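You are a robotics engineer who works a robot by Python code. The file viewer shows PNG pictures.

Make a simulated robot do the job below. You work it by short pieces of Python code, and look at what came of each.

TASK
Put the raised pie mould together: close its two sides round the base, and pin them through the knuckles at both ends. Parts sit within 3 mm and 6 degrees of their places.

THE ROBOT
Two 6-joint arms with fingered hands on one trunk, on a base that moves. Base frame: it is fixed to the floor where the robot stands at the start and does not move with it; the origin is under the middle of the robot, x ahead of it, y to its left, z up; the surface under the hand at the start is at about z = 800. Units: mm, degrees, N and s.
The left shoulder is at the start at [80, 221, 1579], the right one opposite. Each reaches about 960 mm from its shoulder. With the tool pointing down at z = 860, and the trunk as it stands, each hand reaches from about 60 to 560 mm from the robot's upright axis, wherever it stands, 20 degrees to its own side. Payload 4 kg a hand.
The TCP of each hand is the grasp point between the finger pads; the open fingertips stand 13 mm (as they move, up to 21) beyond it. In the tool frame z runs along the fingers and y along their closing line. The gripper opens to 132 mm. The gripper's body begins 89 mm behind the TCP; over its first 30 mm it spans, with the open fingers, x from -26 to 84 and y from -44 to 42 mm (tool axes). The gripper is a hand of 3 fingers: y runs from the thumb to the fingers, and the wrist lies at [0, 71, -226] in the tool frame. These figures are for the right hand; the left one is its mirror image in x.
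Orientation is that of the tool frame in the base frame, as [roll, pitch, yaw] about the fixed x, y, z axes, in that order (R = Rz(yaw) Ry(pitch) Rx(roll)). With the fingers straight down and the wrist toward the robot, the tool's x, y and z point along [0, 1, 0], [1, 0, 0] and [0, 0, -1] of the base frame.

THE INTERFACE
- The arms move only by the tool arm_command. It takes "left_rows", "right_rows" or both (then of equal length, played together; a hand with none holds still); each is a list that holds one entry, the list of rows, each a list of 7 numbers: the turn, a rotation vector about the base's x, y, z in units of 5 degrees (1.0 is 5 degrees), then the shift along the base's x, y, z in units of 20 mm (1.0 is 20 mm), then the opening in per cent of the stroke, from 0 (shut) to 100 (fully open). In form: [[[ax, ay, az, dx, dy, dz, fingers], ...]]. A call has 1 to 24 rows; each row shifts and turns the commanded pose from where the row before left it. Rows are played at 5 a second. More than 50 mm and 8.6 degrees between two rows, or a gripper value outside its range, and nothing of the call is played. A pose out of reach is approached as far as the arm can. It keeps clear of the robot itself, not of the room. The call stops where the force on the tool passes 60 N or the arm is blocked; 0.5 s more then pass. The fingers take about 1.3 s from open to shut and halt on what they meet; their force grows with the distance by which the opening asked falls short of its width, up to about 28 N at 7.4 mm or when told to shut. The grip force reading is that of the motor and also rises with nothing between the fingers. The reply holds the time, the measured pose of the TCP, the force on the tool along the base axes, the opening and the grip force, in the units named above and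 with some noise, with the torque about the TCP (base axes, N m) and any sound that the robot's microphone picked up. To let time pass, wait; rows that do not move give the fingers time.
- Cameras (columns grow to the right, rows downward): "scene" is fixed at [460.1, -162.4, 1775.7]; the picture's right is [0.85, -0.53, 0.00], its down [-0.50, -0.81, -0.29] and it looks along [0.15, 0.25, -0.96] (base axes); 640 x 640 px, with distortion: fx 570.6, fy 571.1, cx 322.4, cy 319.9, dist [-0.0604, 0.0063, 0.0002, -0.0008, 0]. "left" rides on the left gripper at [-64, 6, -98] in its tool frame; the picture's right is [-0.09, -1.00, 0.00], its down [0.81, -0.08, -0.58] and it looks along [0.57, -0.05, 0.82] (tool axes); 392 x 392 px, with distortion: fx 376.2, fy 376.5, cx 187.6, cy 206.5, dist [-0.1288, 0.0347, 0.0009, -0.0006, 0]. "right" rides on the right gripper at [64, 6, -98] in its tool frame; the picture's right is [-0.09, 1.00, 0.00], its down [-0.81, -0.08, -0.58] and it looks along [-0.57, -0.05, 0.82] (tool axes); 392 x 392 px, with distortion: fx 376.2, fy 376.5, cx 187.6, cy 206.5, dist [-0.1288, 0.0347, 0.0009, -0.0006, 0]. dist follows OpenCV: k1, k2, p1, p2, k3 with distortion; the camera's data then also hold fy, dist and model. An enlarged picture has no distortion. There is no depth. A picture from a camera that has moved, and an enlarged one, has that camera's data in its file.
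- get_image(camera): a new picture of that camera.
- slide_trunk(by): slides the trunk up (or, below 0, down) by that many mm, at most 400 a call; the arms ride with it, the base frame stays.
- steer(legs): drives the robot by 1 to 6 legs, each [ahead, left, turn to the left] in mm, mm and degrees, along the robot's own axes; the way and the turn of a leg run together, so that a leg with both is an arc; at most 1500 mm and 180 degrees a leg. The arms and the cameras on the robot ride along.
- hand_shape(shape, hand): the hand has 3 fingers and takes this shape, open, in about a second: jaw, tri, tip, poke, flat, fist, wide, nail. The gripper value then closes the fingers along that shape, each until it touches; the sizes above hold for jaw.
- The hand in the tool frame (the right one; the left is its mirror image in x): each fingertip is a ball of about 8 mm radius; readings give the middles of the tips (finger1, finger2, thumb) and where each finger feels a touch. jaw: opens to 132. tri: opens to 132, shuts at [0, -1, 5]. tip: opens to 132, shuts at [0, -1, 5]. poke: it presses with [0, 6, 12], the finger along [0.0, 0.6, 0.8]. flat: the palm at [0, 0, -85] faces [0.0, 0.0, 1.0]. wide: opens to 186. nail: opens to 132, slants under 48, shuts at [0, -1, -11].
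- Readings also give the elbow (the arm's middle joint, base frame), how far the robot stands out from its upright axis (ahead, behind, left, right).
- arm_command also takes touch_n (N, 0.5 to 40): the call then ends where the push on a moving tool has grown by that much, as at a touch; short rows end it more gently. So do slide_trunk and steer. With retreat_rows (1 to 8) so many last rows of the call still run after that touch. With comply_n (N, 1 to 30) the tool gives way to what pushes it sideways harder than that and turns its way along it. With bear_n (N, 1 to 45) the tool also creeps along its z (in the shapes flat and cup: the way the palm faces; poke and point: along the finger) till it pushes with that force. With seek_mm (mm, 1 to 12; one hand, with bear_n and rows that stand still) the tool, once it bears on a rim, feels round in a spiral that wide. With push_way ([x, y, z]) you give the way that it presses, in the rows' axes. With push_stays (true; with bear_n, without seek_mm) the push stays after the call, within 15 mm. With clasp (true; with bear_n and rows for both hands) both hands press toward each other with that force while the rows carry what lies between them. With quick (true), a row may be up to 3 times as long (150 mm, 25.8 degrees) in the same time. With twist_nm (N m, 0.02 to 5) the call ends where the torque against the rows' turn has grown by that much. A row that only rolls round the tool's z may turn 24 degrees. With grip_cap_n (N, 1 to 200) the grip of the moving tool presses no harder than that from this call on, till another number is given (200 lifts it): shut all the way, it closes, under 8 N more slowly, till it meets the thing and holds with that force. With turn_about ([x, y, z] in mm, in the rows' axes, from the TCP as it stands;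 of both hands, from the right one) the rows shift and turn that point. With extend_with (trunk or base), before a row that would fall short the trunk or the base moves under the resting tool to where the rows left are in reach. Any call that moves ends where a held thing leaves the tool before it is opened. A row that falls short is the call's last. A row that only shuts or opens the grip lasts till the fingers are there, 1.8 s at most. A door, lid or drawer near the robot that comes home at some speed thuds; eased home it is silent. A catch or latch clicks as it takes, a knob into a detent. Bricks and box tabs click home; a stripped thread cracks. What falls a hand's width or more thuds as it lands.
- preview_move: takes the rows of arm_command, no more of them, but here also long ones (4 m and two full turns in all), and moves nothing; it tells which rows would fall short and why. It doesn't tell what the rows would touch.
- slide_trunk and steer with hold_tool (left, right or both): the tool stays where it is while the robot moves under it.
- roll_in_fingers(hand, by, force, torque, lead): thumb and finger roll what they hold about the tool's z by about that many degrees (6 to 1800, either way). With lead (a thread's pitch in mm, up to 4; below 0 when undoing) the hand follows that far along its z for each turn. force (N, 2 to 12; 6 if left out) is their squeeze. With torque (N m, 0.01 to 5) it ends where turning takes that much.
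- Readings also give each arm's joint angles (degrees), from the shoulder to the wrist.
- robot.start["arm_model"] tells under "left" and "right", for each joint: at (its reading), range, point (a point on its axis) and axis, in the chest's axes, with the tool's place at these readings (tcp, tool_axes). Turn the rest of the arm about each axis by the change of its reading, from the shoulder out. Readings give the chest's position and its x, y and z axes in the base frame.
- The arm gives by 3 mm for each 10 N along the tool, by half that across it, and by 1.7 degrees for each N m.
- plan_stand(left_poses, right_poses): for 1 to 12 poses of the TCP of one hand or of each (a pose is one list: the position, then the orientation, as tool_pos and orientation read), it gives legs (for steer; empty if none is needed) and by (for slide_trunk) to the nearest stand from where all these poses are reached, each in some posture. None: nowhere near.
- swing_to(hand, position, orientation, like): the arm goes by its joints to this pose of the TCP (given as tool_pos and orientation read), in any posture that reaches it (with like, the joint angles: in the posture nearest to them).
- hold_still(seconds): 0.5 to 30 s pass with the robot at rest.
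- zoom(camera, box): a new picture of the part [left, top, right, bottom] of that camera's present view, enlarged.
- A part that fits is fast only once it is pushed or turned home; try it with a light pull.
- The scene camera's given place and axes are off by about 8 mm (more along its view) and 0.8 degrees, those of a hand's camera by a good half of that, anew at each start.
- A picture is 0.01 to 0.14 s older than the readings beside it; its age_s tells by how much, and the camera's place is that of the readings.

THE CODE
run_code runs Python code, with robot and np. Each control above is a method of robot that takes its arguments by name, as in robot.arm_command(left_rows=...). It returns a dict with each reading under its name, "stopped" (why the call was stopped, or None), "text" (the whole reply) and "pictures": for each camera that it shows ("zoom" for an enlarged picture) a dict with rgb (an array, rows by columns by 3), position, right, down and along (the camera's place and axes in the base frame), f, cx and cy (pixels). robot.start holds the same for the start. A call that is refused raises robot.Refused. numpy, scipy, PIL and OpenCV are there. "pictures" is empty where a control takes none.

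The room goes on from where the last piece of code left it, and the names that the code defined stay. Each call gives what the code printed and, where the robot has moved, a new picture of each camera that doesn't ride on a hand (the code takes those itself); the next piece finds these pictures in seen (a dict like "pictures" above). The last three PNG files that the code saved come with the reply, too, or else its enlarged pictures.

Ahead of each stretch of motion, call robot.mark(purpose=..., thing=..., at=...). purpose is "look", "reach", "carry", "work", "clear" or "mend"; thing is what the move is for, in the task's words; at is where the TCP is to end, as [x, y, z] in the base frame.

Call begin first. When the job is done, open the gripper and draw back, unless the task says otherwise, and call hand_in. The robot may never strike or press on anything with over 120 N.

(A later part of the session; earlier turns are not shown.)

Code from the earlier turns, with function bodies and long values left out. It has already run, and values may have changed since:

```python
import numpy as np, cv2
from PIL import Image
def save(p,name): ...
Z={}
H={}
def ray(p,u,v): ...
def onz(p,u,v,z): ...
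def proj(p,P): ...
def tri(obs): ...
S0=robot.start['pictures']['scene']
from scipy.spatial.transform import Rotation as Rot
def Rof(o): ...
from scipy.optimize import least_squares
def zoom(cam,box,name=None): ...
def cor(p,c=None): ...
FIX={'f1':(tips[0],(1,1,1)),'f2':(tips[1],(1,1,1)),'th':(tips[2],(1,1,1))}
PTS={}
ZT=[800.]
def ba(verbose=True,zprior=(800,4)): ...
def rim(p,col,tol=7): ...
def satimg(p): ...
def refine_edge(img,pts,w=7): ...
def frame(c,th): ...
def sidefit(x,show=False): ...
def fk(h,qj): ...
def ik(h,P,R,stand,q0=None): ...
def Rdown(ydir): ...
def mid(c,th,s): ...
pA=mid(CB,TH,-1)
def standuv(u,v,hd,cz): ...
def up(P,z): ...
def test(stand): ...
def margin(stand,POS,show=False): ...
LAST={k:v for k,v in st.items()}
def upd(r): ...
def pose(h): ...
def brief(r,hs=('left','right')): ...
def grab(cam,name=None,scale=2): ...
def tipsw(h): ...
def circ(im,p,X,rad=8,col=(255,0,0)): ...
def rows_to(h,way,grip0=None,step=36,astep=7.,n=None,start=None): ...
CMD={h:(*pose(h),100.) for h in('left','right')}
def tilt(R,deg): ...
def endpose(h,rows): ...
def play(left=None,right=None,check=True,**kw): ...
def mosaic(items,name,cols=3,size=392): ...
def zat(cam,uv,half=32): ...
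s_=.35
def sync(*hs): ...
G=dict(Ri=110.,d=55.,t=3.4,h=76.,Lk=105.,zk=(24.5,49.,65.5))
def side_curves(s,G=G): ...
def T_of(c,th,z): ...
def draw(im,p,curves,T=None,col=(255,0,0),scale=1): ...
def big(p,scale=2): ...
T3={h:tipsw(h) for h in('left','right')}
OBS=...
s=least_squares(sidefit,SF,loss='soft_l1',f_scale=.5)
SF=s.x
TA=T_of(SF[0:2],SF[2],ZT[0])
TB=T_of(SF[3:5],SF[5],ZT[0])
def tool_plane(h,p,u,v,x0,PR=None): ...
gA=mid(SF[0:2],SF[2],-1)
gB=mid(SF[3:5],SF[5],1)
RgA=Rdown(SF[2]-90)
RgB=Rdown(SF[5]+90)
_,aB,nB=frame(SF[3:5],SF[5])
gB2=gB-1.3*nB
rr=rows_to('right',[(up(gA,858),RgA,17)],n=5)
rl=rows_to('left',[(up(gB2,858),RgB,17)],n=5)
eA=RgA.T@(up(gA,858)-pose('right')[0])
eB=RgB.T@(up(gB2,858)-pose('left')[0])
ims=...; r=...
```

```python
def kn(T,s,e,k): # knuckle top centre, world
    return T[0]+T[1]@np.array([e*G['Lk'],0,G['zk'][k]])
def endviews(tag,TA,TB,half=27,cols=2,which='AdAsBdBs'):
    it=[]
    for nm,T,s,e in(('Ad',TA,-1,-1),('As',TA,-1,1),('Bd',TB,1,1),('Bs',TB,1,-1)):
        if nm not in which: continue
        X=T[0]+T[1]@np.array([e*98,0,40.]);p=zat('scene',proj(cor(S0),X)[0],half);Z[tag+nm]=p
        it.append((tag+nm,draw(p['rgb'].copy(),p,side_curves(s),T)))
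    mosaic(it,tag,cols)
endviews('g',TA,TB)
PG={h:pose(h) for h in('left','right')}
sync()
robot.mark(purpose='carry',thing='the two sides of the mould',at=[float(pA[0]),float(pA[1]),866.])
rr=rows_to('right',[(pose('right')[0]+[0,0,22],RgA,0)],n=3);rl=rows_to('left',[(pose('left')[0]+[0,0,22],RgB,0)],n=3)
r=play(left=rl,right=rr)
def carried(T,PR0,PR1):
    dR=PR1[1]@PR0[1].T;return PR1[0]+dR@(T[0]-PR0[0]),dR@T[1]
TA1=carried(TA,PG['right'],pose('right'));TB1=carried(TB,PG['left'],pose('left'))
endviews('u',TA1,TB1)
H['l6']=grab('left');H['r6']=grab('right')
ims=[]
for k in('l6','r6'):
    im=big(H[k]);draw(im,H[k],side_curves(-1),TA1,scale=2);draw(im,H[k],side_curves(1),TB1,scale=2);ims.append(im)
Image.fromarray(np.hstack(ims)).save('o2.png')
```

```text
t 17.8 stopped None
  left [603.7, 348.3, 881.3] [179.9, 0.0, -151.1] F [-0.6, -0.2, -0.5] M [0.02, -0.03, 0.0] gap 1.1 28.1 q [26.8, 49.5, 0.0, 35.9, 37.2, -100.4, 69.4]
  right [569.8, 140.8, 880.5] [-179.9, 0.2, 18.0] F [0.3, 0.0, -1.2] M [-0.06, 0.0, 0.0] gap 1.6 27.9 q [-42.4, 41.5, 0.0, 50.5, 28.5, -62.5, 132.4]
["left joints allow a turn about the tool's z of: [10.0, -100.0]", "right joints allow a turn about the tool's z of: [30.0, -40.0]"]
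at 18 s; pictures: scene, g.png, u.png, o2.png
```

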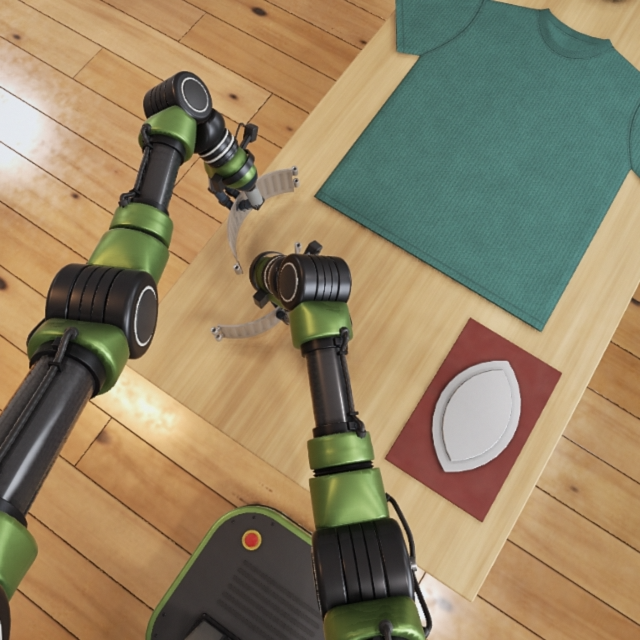

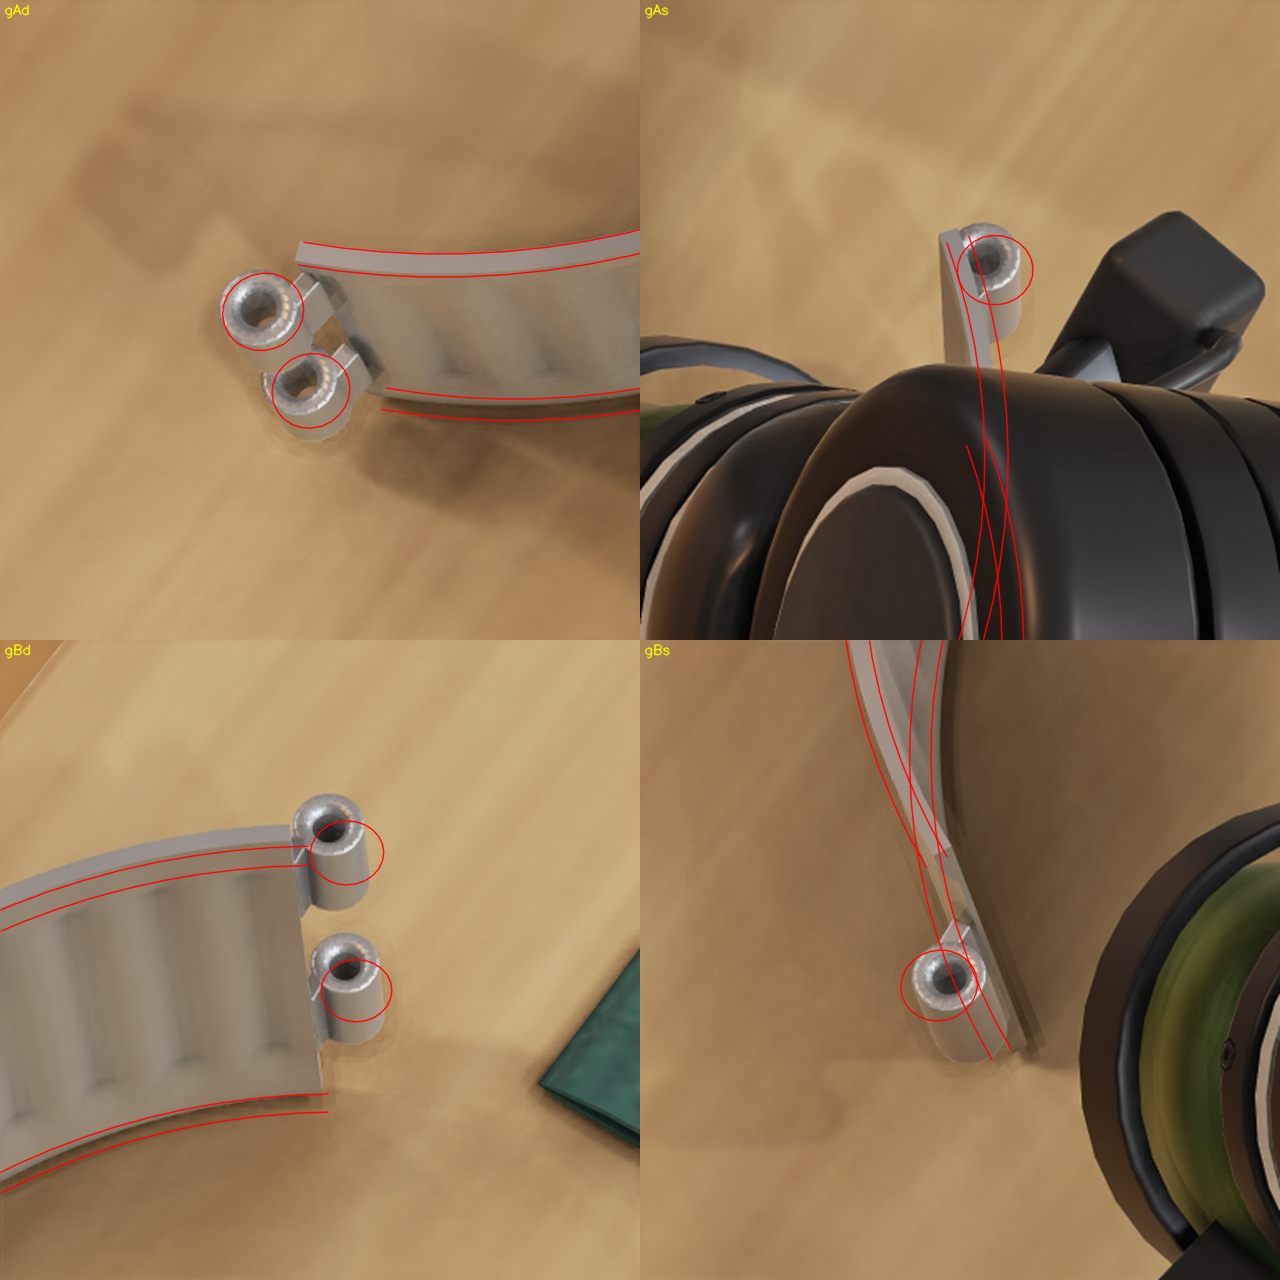

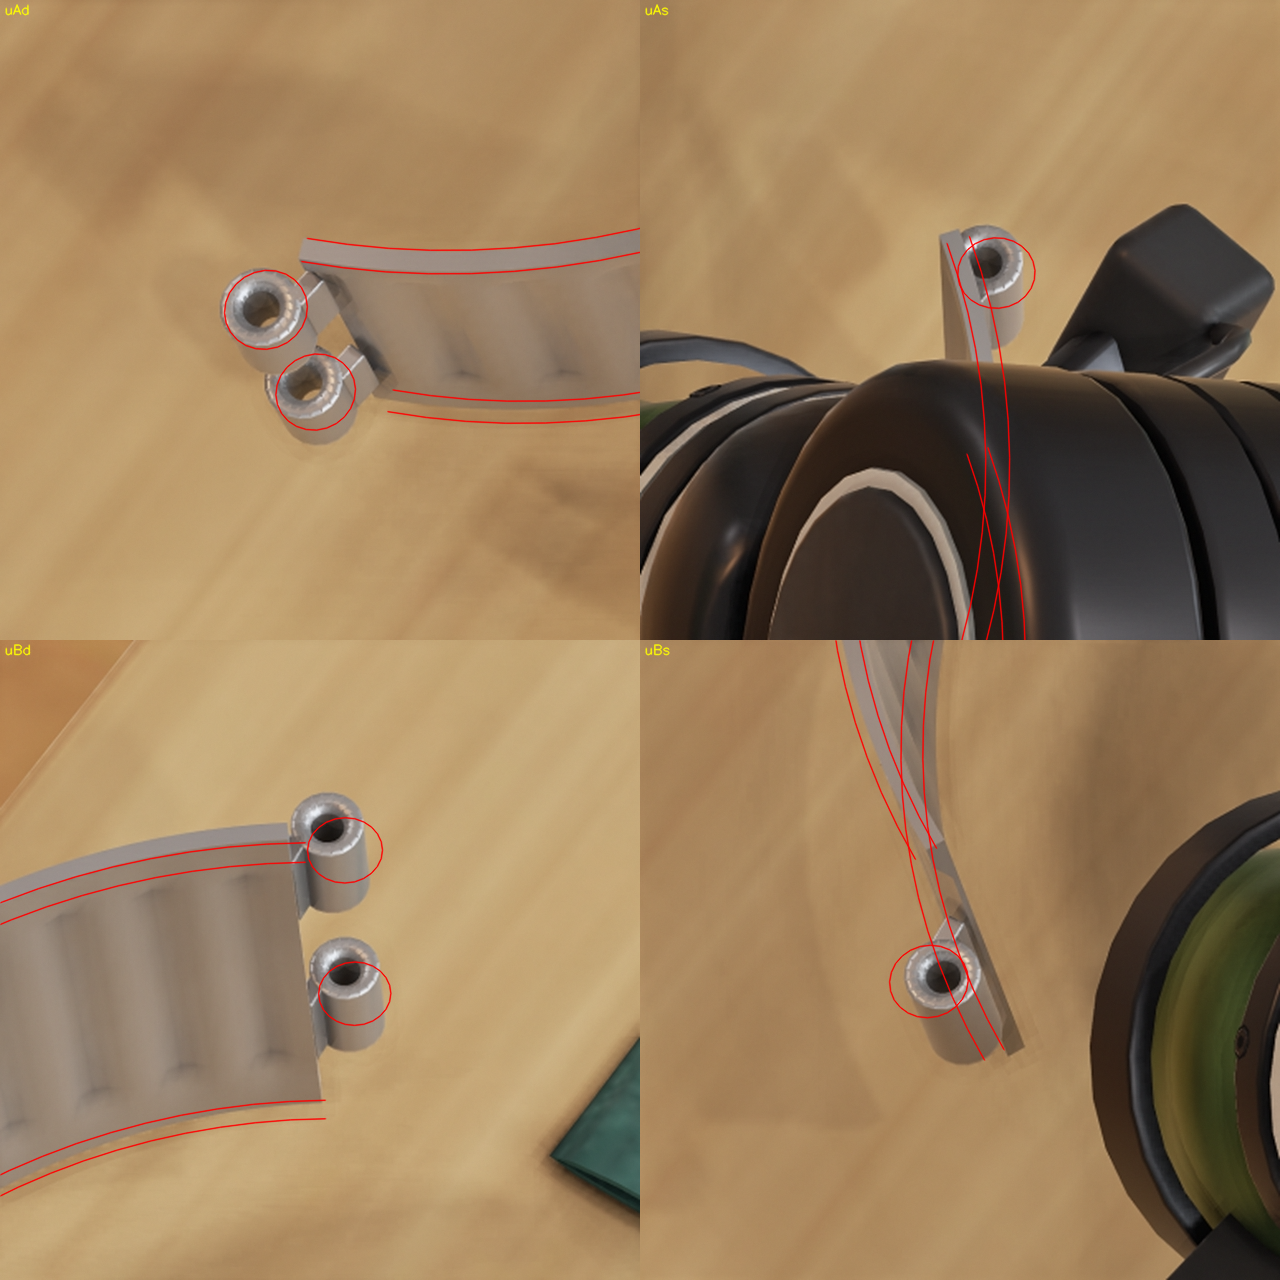

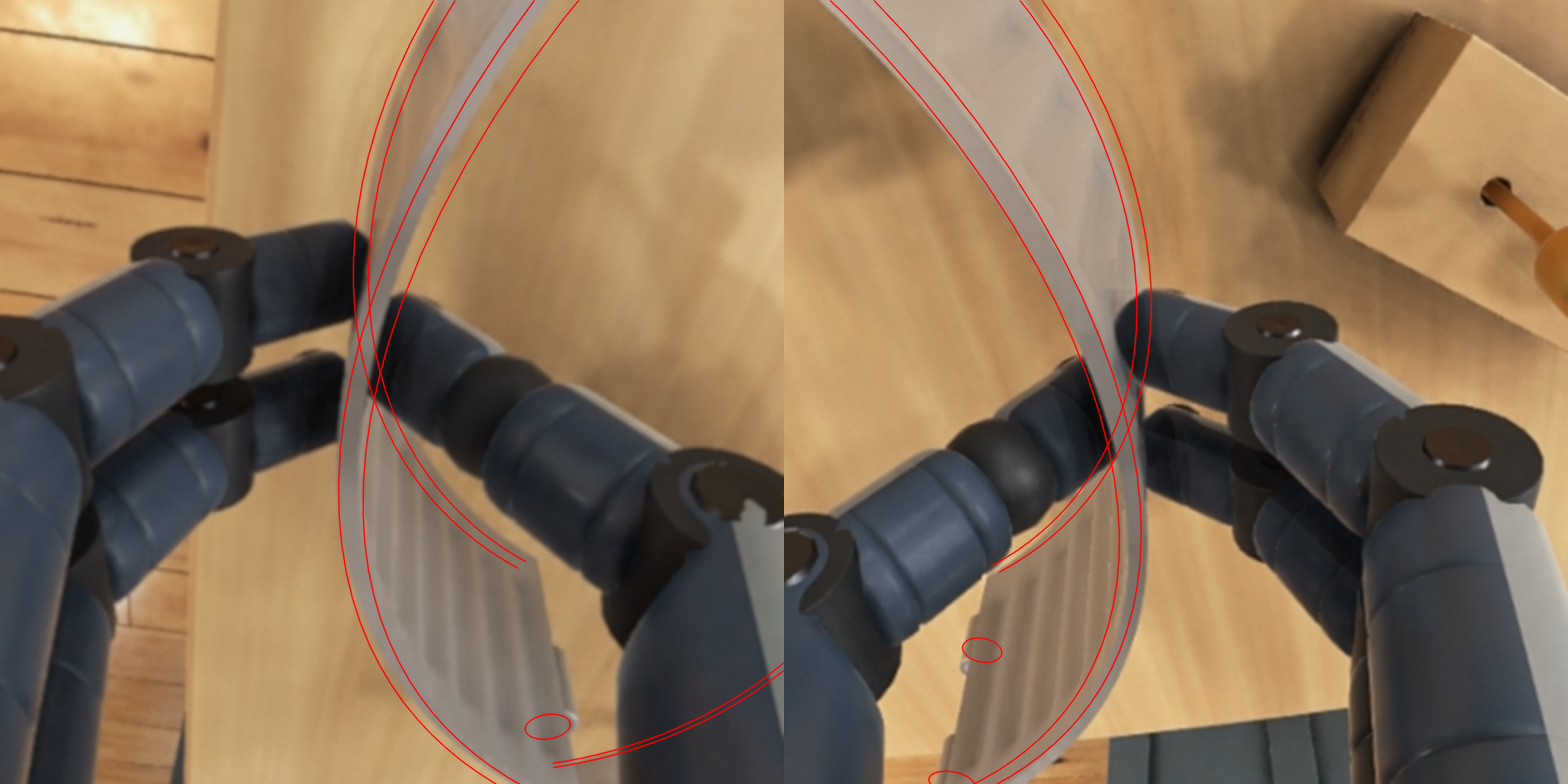

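```python
G['zk']=(24.3,47.7,65.)
def mp(s,name):
    e=s if name[0]=='d' else -s
    return np.array({'k1':[e*105,0,G['zk'][0]],'k2':[e*105,0,G['zk'][1]],'k3':[e*105,0,G['zk'][2]],
      'it':[e*95.1,s*.55,75],'ot':[e*98.05,s*2.25,75],'ib':[e*95.1,s*.55,0],'ob':[e*98.05,s*2.25,0]}[name[1:]],float)
def fitpose(s,T0,obs,zs=1.,tilts=5.,show=True):
    piv=np.array([0,s*56.7,50.]);Qs=[cor(o[1]) for o in obs];W0=T0[0]+T0[1]@piv
    def mk(x):
        R=T0[1]@Rot.from_rotvec(np.radians(x[3:])).as_matrix();return W0+x[:3]-R@piv,R
    def f(x):
        T=mk(x);r=[]
        for o,q in zip(obs,Qs):
            X=T[0]+T[1]@mp(s,o[0]);r+=list((proj(q,X)[0]-o[2:4])*np.linalg.norm(X-q['position'])/q['f']/(o[4] if len(o)>4 else .2))
        return np.r_[r,x[2]/zs,x[3:5]/tilts]
    sol=least_squares(f,np.zeros(6),loss='soft_l1');T=mk(sol.x)
    if show:
        with np.printoptions(precision=2): print('d',sol.x,'origin',T[0],'rpy',Rot.from_matrix(T[1]).as_euler('xyz',degrees=True),'res',np.abs(sol.fun).max())
    return T
TA2=fitpose(-1,TA1,[('dk3',Z['uAd'],261,309),('dk1',Z['uAd'],305,385),('dit',Z['uAd'],304,238),('dot',Z['uAd'],300,262),('sk2',Z['uAs'],347,263),('sit',Z['uAs'],299,235),('sot',Z['uAs'],320,229),('dib',H['r6'],203/2,575/2,.8)],zs=.7)
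TB2=fitpose(1,TB1,[('dk3',Z['uBd'],326,185),('dk1',Z['uBd'],344,330),('dot',Z['uBd'],287,183),('dib',Z['uBd'],321,460),('sk2',Z['uBs'],302,335),('sit',Z['uBs'],303,201),('sot',Z['uBs'],286,210),('sib',Z['uBs'],385,408),('sob',Z['uBs'],368,416),('sib',H['l6'],539/2,563/2,.8)],zs=.7)
PU={h:pose(h) for h in('left','right')}
ims=[]
for k in('l6','r6'):
    im=big(H[k]);draw(im,H[k],side_curves(-1),TA2,scale=2);draw(im,H[k],side_curves(1),TB2,scale=2);ims.append(im)
Image.fromarray(np.hstack(ims)).save('o2.png')
# base again with the refined calibration
for z in (813.5,814.5):
  a=onz(cor(Z['b2']),279,374,z);b=onz(cor(Z['b3']),348,265,z);print(a,b,np.linalg.norm(a-b),(a+b)/2,np.degrees(np.arctan2(*(b-a)[1::-1])))
a=onz(cor(Z['b2']),208,491,808.5);b=onz(cor(Z['b3']),397,170,808.5);print(a,b,np.linalg.norm(a-b),(a+b)/2,np.degrees(np.arctan2(*(b-a)[1::-1])))
```

```text
d [-0.34  0.91  0.22  1.75  0.23  0.48] origin [550.52 196.64 825.92] rpy [ 1.75  0.22 18.43] res 2.5535191370242147
d [-0.35  0.68 -0.04 -1.79 -0.11  1.46] origin [629.62 298.98 828.41] rpy [-1.69 -0.09 30.53] res 4.986993120365428
[ 680.6 -216.9  813.5] [ 847.6 -138.5  813.5] 184.54569232597348 [ 764.1 -177.7  813.5] 25.15050822447696
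[ 680.3 -216.8  814.5] [ 847.2 -138.5  814.5] 184.3556898911829 [ 763.8 -177.7  814.5] 25.15050822447697
[ 661.6 -226.   808.5] [ 866.7 -129.5  808.5] 226.65433234581164 [ 764.1 -177.8  808.5] 25.195664172081546
at 18 s; pictures: o2.png
```

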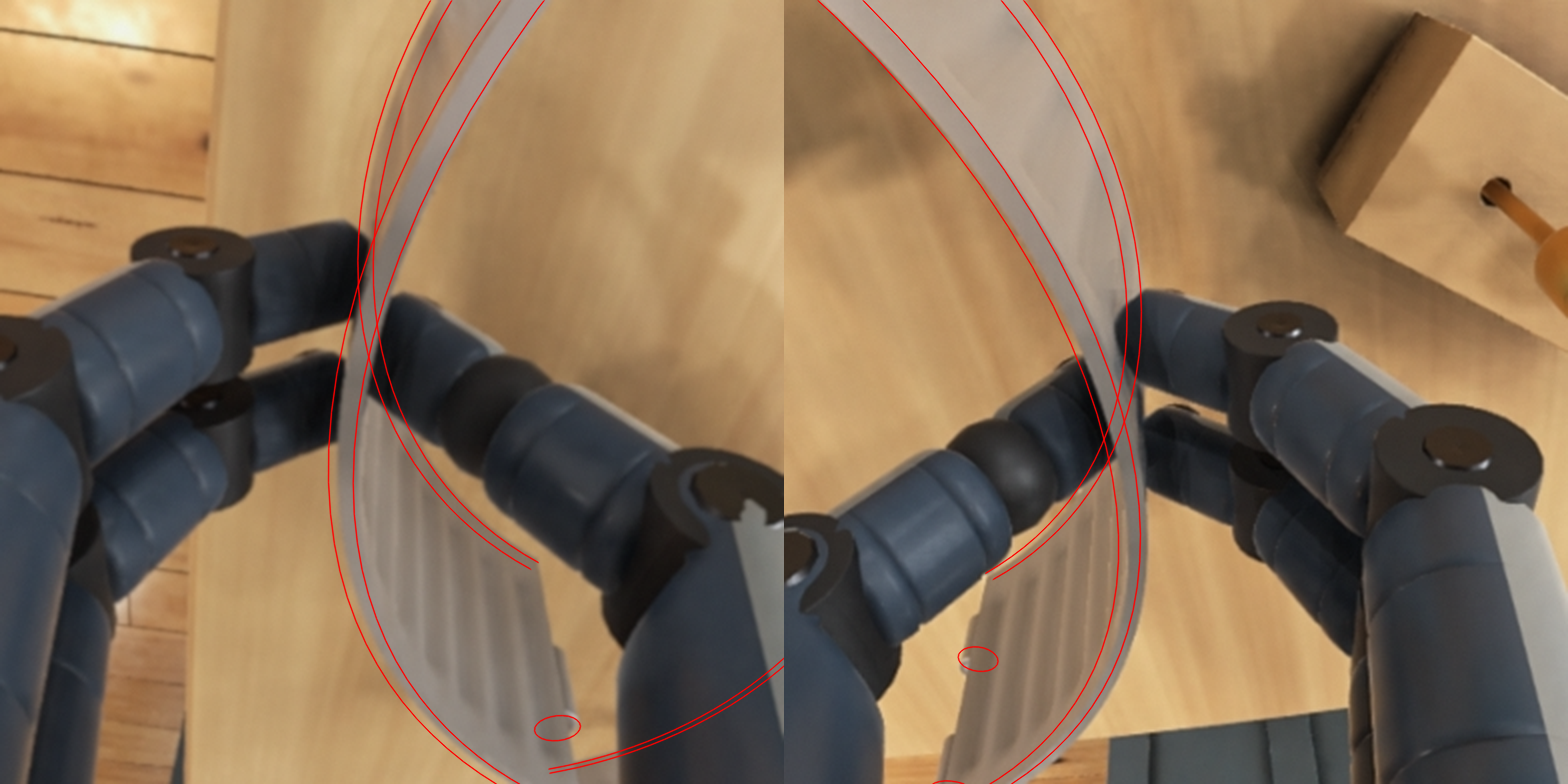

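```python
CB=np.array([764.0,-177.7,0]);TH=25.17;_,aM,nM=frame(CB,TH);ZF=808.4
def inhand(T,PR): return PR[1].T@(T[0]-PR[0]),PR[1].T@T[1]
IH={'right':inhand(TA2,PU['right']),'left':inhand(TB2,PU['left'])}
def hand_for(h,T):
    R=T[1]@IH[h][1].T;return T[0]-R@IH[h][0],R
def side_now(h):
    P,R=pose(h);return P+R@IH[h][0],R@IH[h][1]
def Tm(off,dz,da=0): return T_of(CB+off*nM+da*aM,TH,ZF+dz)
hA=hand_for('right',Tm(-7,14));hB=hand_for('left',Tm(15,14));print(hA[0],hB[0])
sync()
def slerp(R0,R1,t): return (Rot.from_rotvec(t*Rot.from_matrix(R1@R0.T).as_rotvec())*Rot.from_matrix(R0)).as_matrix()
def via(h,end,fr):
    P0,R0=CMD[h][:2];return [(up(P0+(end[0]-P0)*f,z),slerp(R0,end[1],f),0) for f,z in fr]+[(end[0],end[1],0)]
rr=rows_to('right',via('right',hA,[(.02,925),(.12,955),(.4,958),(.8,925)]),n=20)
rl=rows_to('left',via('left',hB,[(.04,915),(.25,955),(.68,957),(.9,922)]),n=20)
print(np.abs(rr).max(0),np.abs(rl).max(0))
print(robot.preview_move(left_rows=[rl],right_rows=[rr])['text'])
# clearance along the way
def trace(h,rows):
    return [endpose(h,rows[:i+1])[:2] for i in range(len(rows))]
ptsA=np.vstack(side_curves(-1));ptsB=np.vstack(side_curves(1))
from scipy.spatial.distance import cdist
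for (Pa,Ra),(Pb,Rb) in zip(trace('right',rr),trace('left',rl)):
    A=Pa+(IH['right'][0]+ptsA@IH['right'][1].T)@Ra.T;B=Pb+(IH['left'][0]+ptsB@IH['left'][1].T)@Rb.T
    pp=np.array([[607,74],[597,33]])
    print('AB %.0f  A-pin %.0f zA %.0f  B-pin %.0f zB %.0f'%(cdist(A[:,:2],B[:,:2]).min(),cdist(A[:,:2],pp).min(),A[:,2].min(),cdist(B[:,:2],pp).min(),B[:,2].min()))
fA=hand_for('right',Tm(0,0));fB=hand_for('left',Tm(0,0))
r2=rows_to('right',[(*fA,0)],n=3,start=hA);l2=rows_to('left',[(*fB,0)],n=3,start=hB)
print(robot.preview_move(left_rows=[rl+l2+[[0,0,0,0,0,0,15]]],right_rows=[rr+r2+[[0,0,0,0,0,0,15]]])['text'])
```

```text
[ 791.8 -235.8  878.8] [ 737.2 -114.   876.9]
[0.  0.  0.1 0.7 1.2 1.1 0. ] [0.  0.  0.1 0.4 1.4 1.  0. ]
every row is in reach
left fingertips at the last pose, as now bent (base frame): [[745.0, -103.0, 872.0], [723.0, -112.0, 872.0], [739.0, -119.0, 874.0]]
right fingertips at the last pose, as now bent (base frame): [[805.0, -235.0, 875.0], [783.0, -245.0, 875.0], [788.0, -228.0, 877.0]]
AB 95  A-pin 74 zA 836  B-pin 176 zB 838
AB 89  A-pin 69 zA 859  B-pin 163 zB 859
AB 80  A-pin 57 zA 880  B-pin 143 zB 874
AB 77  A-pin 33 zA 896  B-pin 117 zB 888
AB 71  A-pin 8 zA 899  B-pin 88 zB 897
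AB 66  A-pin 13 zA 900  B-pin 61 zB 900
AB 62  A-pin 1 zA 901  B-pin 36 zB 901
AB 57  A-pin 24 zA 902  B-pin 15 zB 901
AB 51  A-pin 45 zA 902  B-pin 3 zB 902
AB 45  A-pin 59 zA 900  B-pin 7 zB 902
AB 39  A-pin 75 zA 897  B-pin 21 zB 902
AB 33  A-pin 96 zA 893  B-pin 39 zB 902
AB 27  A-pin 118 zA 887  B-pin 59 zB 902
AB 21  A-pin 142 zA 880  B-pin 81 zB 900
AB 15  A-pin 166 zA 873  B-pin 105 zB 891
AB 10  A-pin 190 zA 865  B-pin 129 zB 880
AB 7  A-pin 214 zA 854  B-pin 151 zB 867
AB 6  A-pin 238 zA 841  B-pin 172 zB 850
AB 9  A-pin 257 zA 828  B-pin 187 zB 832
AB 10  A-pin 266 zA 822  B-pin 195 zB 822
every row is in reach
left fingertips at the last pose, as now bent (base frame): [[752.0, -116.0, 858.0], [730.0, -126.0, 858.0], [746.0, -133.0, 860.0]]
right fingertips at the last pose, as now bent (base frame): [[802.0, -229.0, 861.0], [780.0, -239.0, 861.0], [785.0, -222.0, 863.0]]
at 18 s; pictures: scene
```

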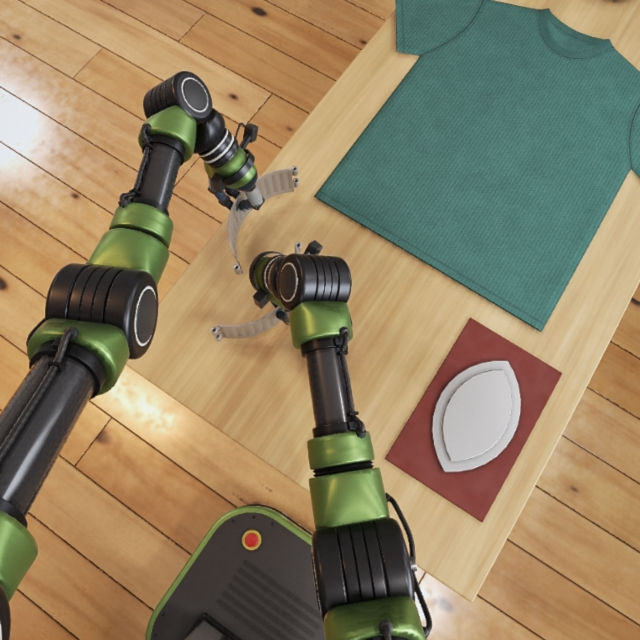

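```python
print('thumb big joint',tool_plane('right',H['r6'],14/2,560/2,11),tool_plane('left',H['l6'],730/2,500/2,-11))
hA=hand_for('right',Tm(-9,14));hB=hand_for('left',Tm(20,14))
rr=rows_to('right',via('right',hA,[(.015,928),(.11,959),(.42,961),(.82,925)]),n=21)
rl=rows_to('left',via('left',hB,[(.03,918),(.22,960),(.66,962),(.89,925)]),n=21)
mins=[]
for (Pa,Ra),(Pb,Rb) in zip(trace('right',rr),trace('left',rl)):
    A=Pa+(IH['right'][0]+ptsA@IH['right'][1].T)@Ra.T;B=Pb+(IH['left'][0]+ptsB@IH['left'][1].T)@Rb.T
    mins.append(cdist(A[:,:2],B[:,:2]).min())
print(np.array(mins))
robot.mark(purpose='carry',thing='the two sides of the mould',at=[float(v) for v in fA[0]])
r=play(left=rl,right=rr)
def base_curves():
    C=[]
    for R,z in((108.3,5.6),(125.3,0)):
        al=np.arccos(55/R);ph=np.linspace(-al,al,41)
        for s in(1,-1):C.append(np.c_[R*np.sin(ph),s*(R*np.cos(ph)-55),z+0*ph])
    return C
def look(tag,TA,TB,half=30,ov=True):
    it=[];it0=[]
    for nm,e in(('N',-1),('F',1)):
        X=CB+e*98*aM+[0,0,(TA[0][2]+TB[0][2])/2+40];p=zat('scene',proj(cor(S0),X)[0],half);Z[tag+nm]=p
        im=p['rgb'].copy();draw(im,p,side_curves(-1),TA);draw(im,p,side_curves(1),TB,(0,0,255));draw(im,p,base_curves(),Tm(0,0),(0,200,0))
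        it.append((tag+nm,im));it0.append((tag+nm,p['rgb']))
    mosaic(it0+it,'look',2)
    ims=[]
    for h in('left','right'):
        p=H[tag+h[0]]=grab(h);im=big(p)
        if ov: draw(im,p,side_curves(-1),TA,scale=2);draw(im,p,side_curves(1),TB,(0,0,255),scale=2);draw(im,p,base_curves(),Tm(0,0),(0,200,0),scale=2)
        ims.append(im)
    Image.fromarray(np.hstack(ims)).save('hands.png')
look('h',side_now('right'),side_now('left'))
```

```text
thumb big joint [ 11.  -35.4 -44.3] [-11.  -37.6 -42. ]
[95.4 91.9 83.5 80.5 74.8 70.1 66.5 62.1 57.  51.  44.9 38.8 33.2 28.2
 23.1 18.8 14.9 12.8 13.4 15.8 17.5]
t 23.3 stopped None
  left [735.6, -107.1, 877.1] [178.7, 0.1, -156.0] F [1.0, -0.2, -1.7] M [0.02, 0.03, 0.02] gap 1.3 28.3 q [-19.3, 26.6, 0.0, 75.4, 36.3, -88.0, 111.7]
  right [792.1, -234.8, 881.2] [178.0, 0.0, 24.3] F [0.0, 0.6, -1.1] M [-0.03, -0.01, -0.01] gap 1.0 28.2 q [0.7, 21.3, 0.0, 84.4, 39.0, -102.5, 99.4]
["left joints allow a turn about the tool's z of: [50.0, -50.0]", "right joints allow a turn about the tool's z of: [70.0, -20.0]"]
at 23 s; pictures: scene, look.png, hands.png
```

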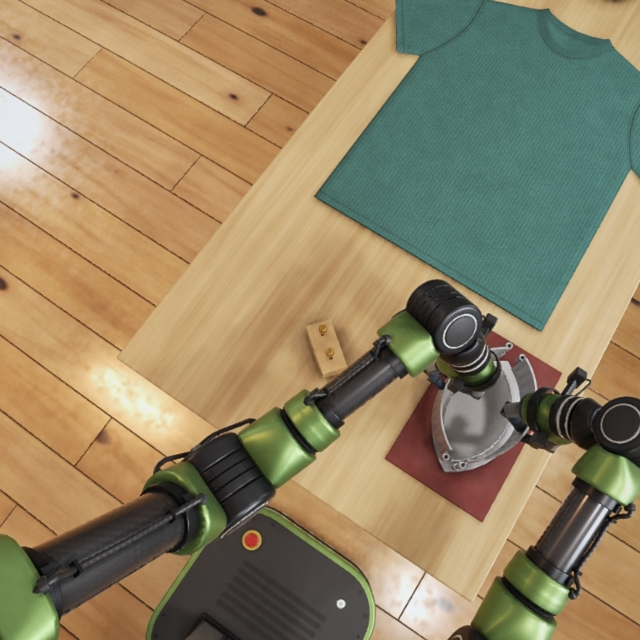

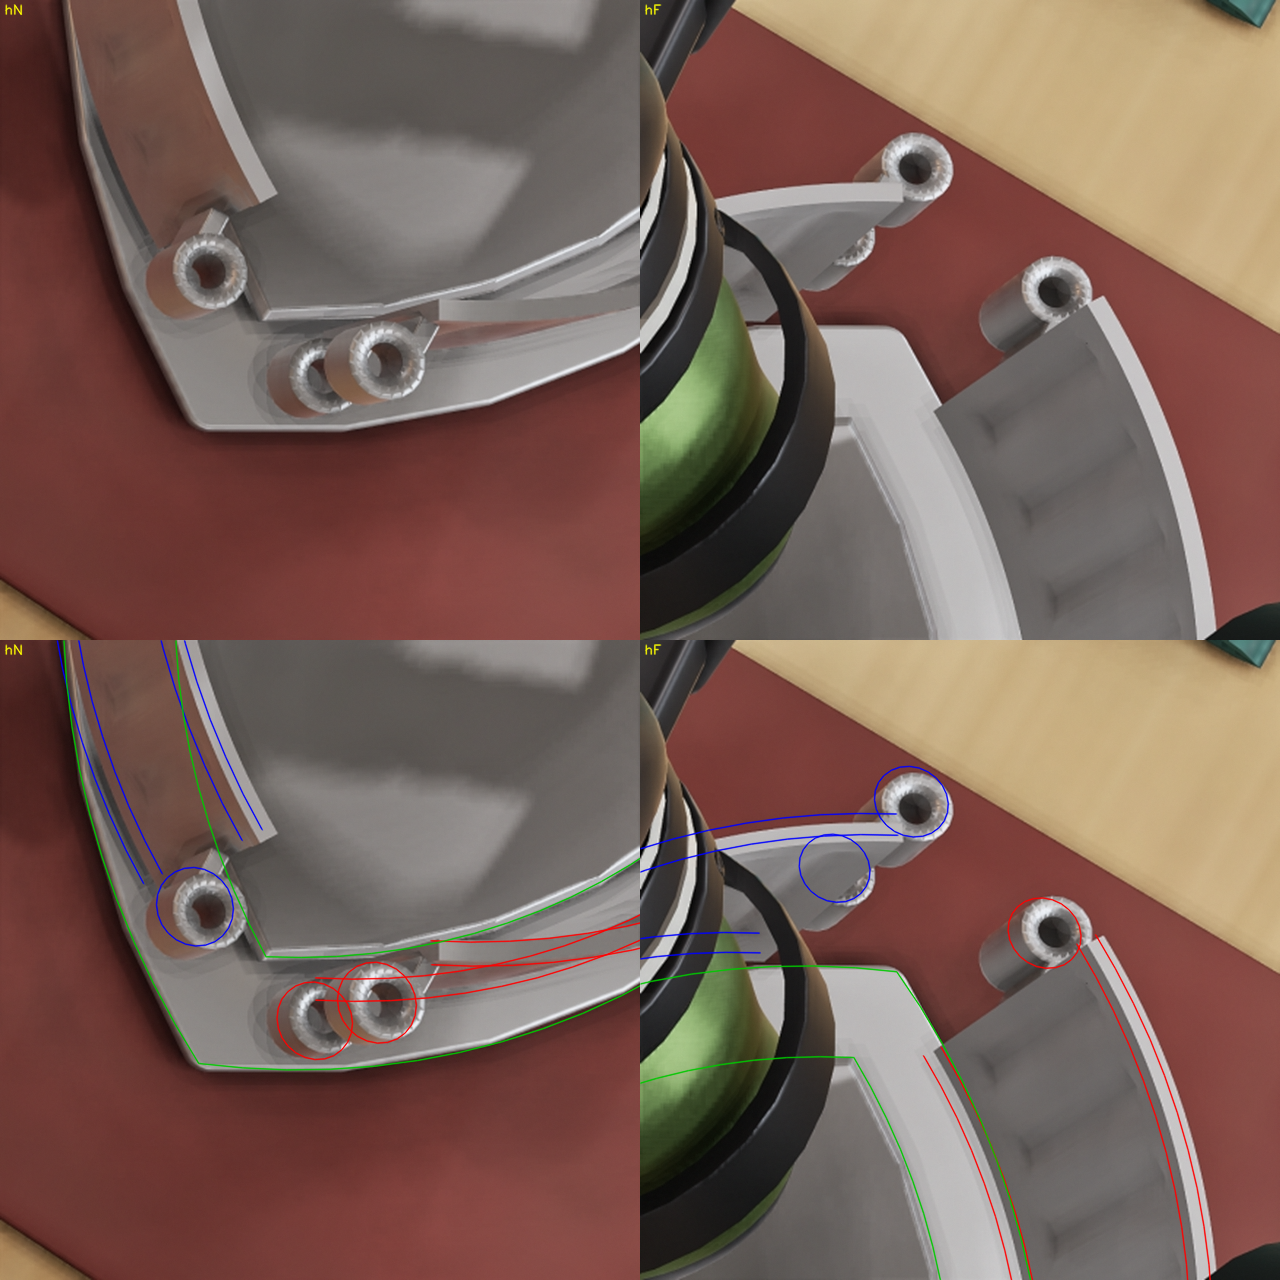

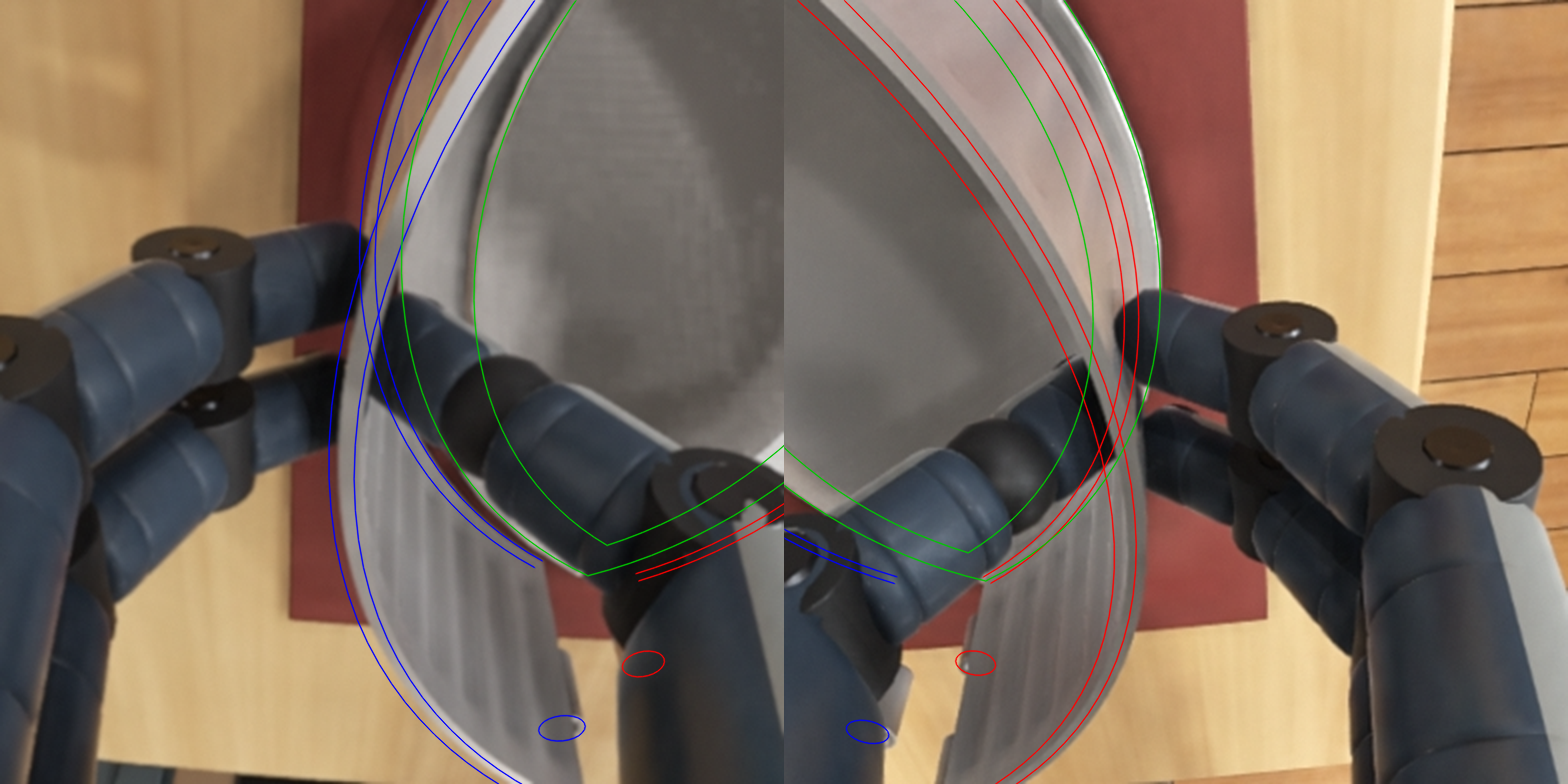

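```python
N,F=Z['hN'],Z['hF']
TA3=fitpose(-1,side_now('right'),[('dk3',N,387,361),('dk1',N,326,377,.3),('dit',N,440,301),('dot',N,439,322),('sk2',F,416,289),('sit',F,447,306),('sot',F,464,296),('sib',F,294,411)],zs=.8)
TB3=fitpose(1,side_now('left'),[('sk2',N,210,271),('sit',N,277,194),('sot',N,257,205),('sob',N,152,250,.6),('dk3',F,277,166),('dk1',F,199,234,.5),('dot',F,262,183),('dit',F,262,202),('dib',F,125,321,.3)],zs=.8)
def rel(T):
    T0=Tm(0,0);return T0[1].T@(T[0]-T0[0]),Rot.from_matrix(T0[1].T@T[1]).as_euler('xyz',degrees=True)
with np.printoptions(precision=2): print(rel(TA3),rel(TB3))
look('h',TA3,TB3)
```

```text
d [ 1.98 -0.74 -1.52  0.03 -0.37  0.02] origin [ 770.06 -183.78  822.99] rpy [-0.33 -0.33 24.74] res 3.2011812300150533
d [ 1.21 -1.55 -1.77  0.01  0.69  0.19] origin [ 757.69 -159.12  821.28] rpy [-0.49  0.47 25.81] res 3.7146357741075158
(array([ 2.9 , -8.08, 14.59]), array([-0.33, -0.33, -0.43])) (array([ 2.19, 19.5 , 12.88]), array([-0.49,  0.47,  0.64]))
at 23 s; pictures: look.png, hands.png
```

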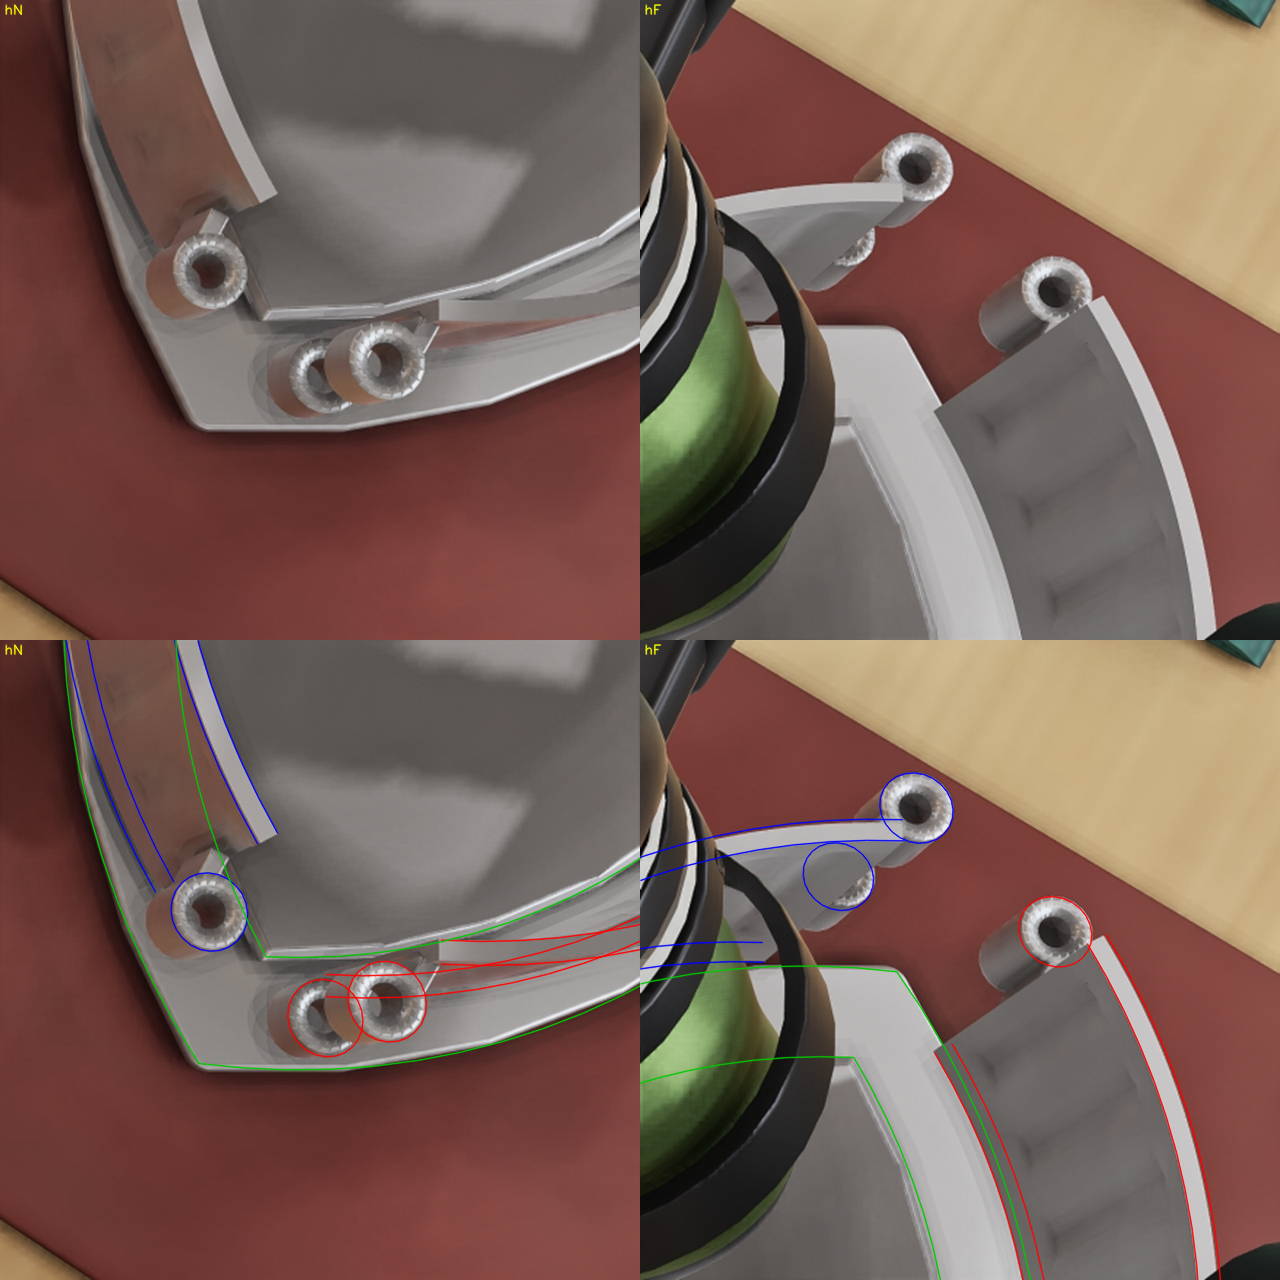

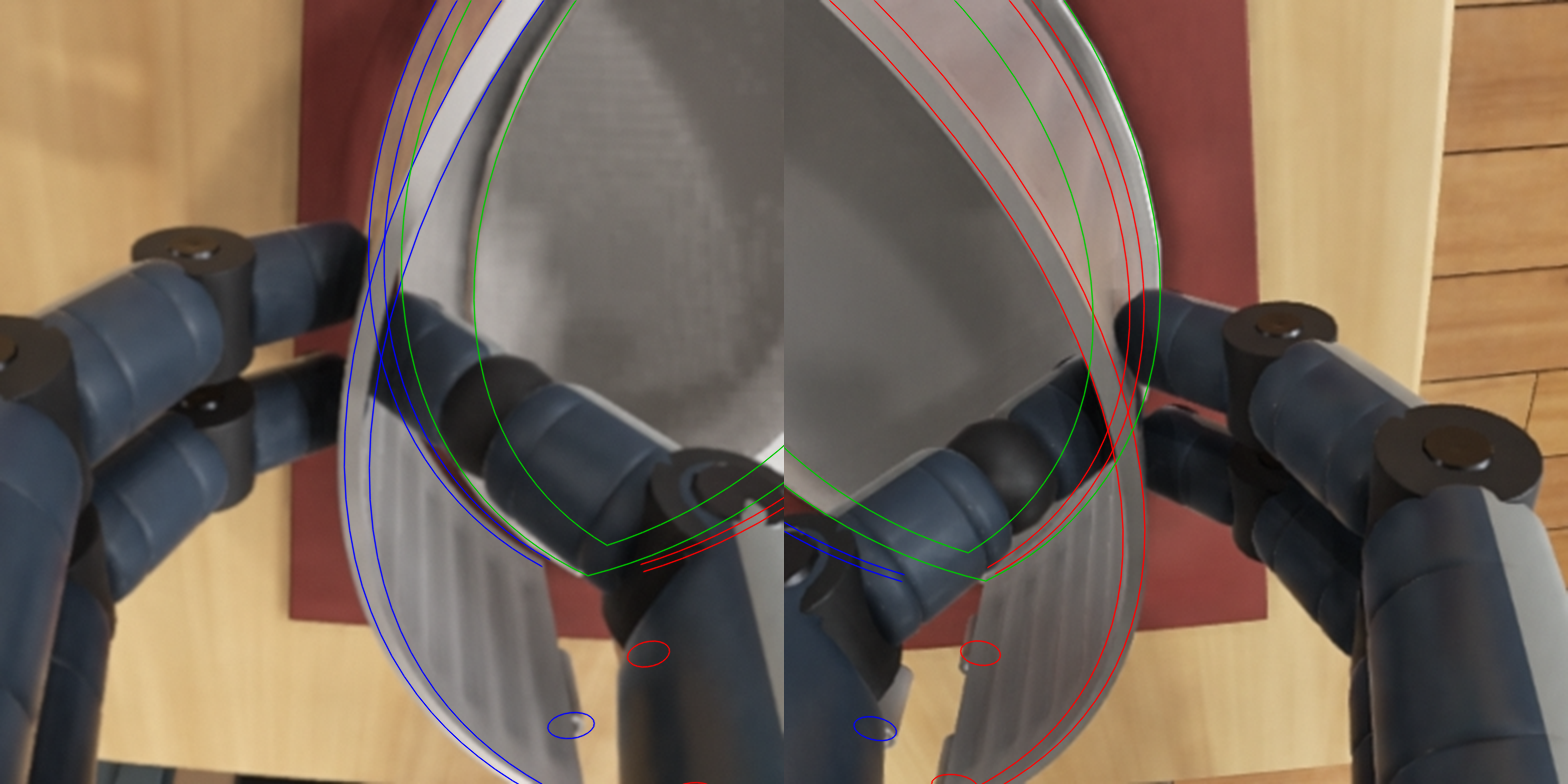

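```python
IH={'right':inhand(TA3,pose('right')),'left':inhand(TB3,pose('left'))}
sync()
a=hand_for('right',Tm(-5,0.5));b=hand_for('left',Tm(11,0.5))
rr=rows_to('right',[(*a,0)],n=5)+[[0,0,0,0,0,0,0]]*2;rl=rows_to('left',[(*b,0)],n=5)+[[0,0,0,0,0,0,0]]*2
r=play(left=rl,right=rr,touch_n=3.)
print(r.get('left_mean force'),r.get('right_mean force'))
with np.printoptions(precision=2): print(rel(side_now('right')),rel(side_now('left')))
look('i',side_now('right'),side_now('left'))
```

```text
t 24.9 stopped None
  left [737.1, -118.4, 864.3] [178.2, 0.3, -156.7] F [0.6, -0.8, -1.5] M [0.04, 0.01, 0.0] gap 1.3 27.8 q [-20.6, 26.7, 0.0, 73.3, 35.7, -86.0, 110.9]
  right [789.6, -233.7, 865.0] [178.7, -0.1, 24.8] F [0.3, -0.5, -1.0] M [-0.02, 0.0, -0.02] gap 1.0 28.4 q [0.7, 20.8, 0.0, 82.5, 39.4, -100.9, 97.5]
["left joints allow a turn about the tool's z of: [60.0, -50.0]", "right joints allow a turn about the tool's z of: [70.0, -20.0]"]
[0.26, 0.11, -1.24] [-0.2, 0.02, -1.53]
(array([ 0.72, -5.31, -0.92]), array([ 0.37, -0.43,  0.07])) (array([-1.74,  9.15, -0.42]), array([ 0.  ,  0.25, -0.05]))
at 25 s; pictures: scene, look.png, hands.png
```

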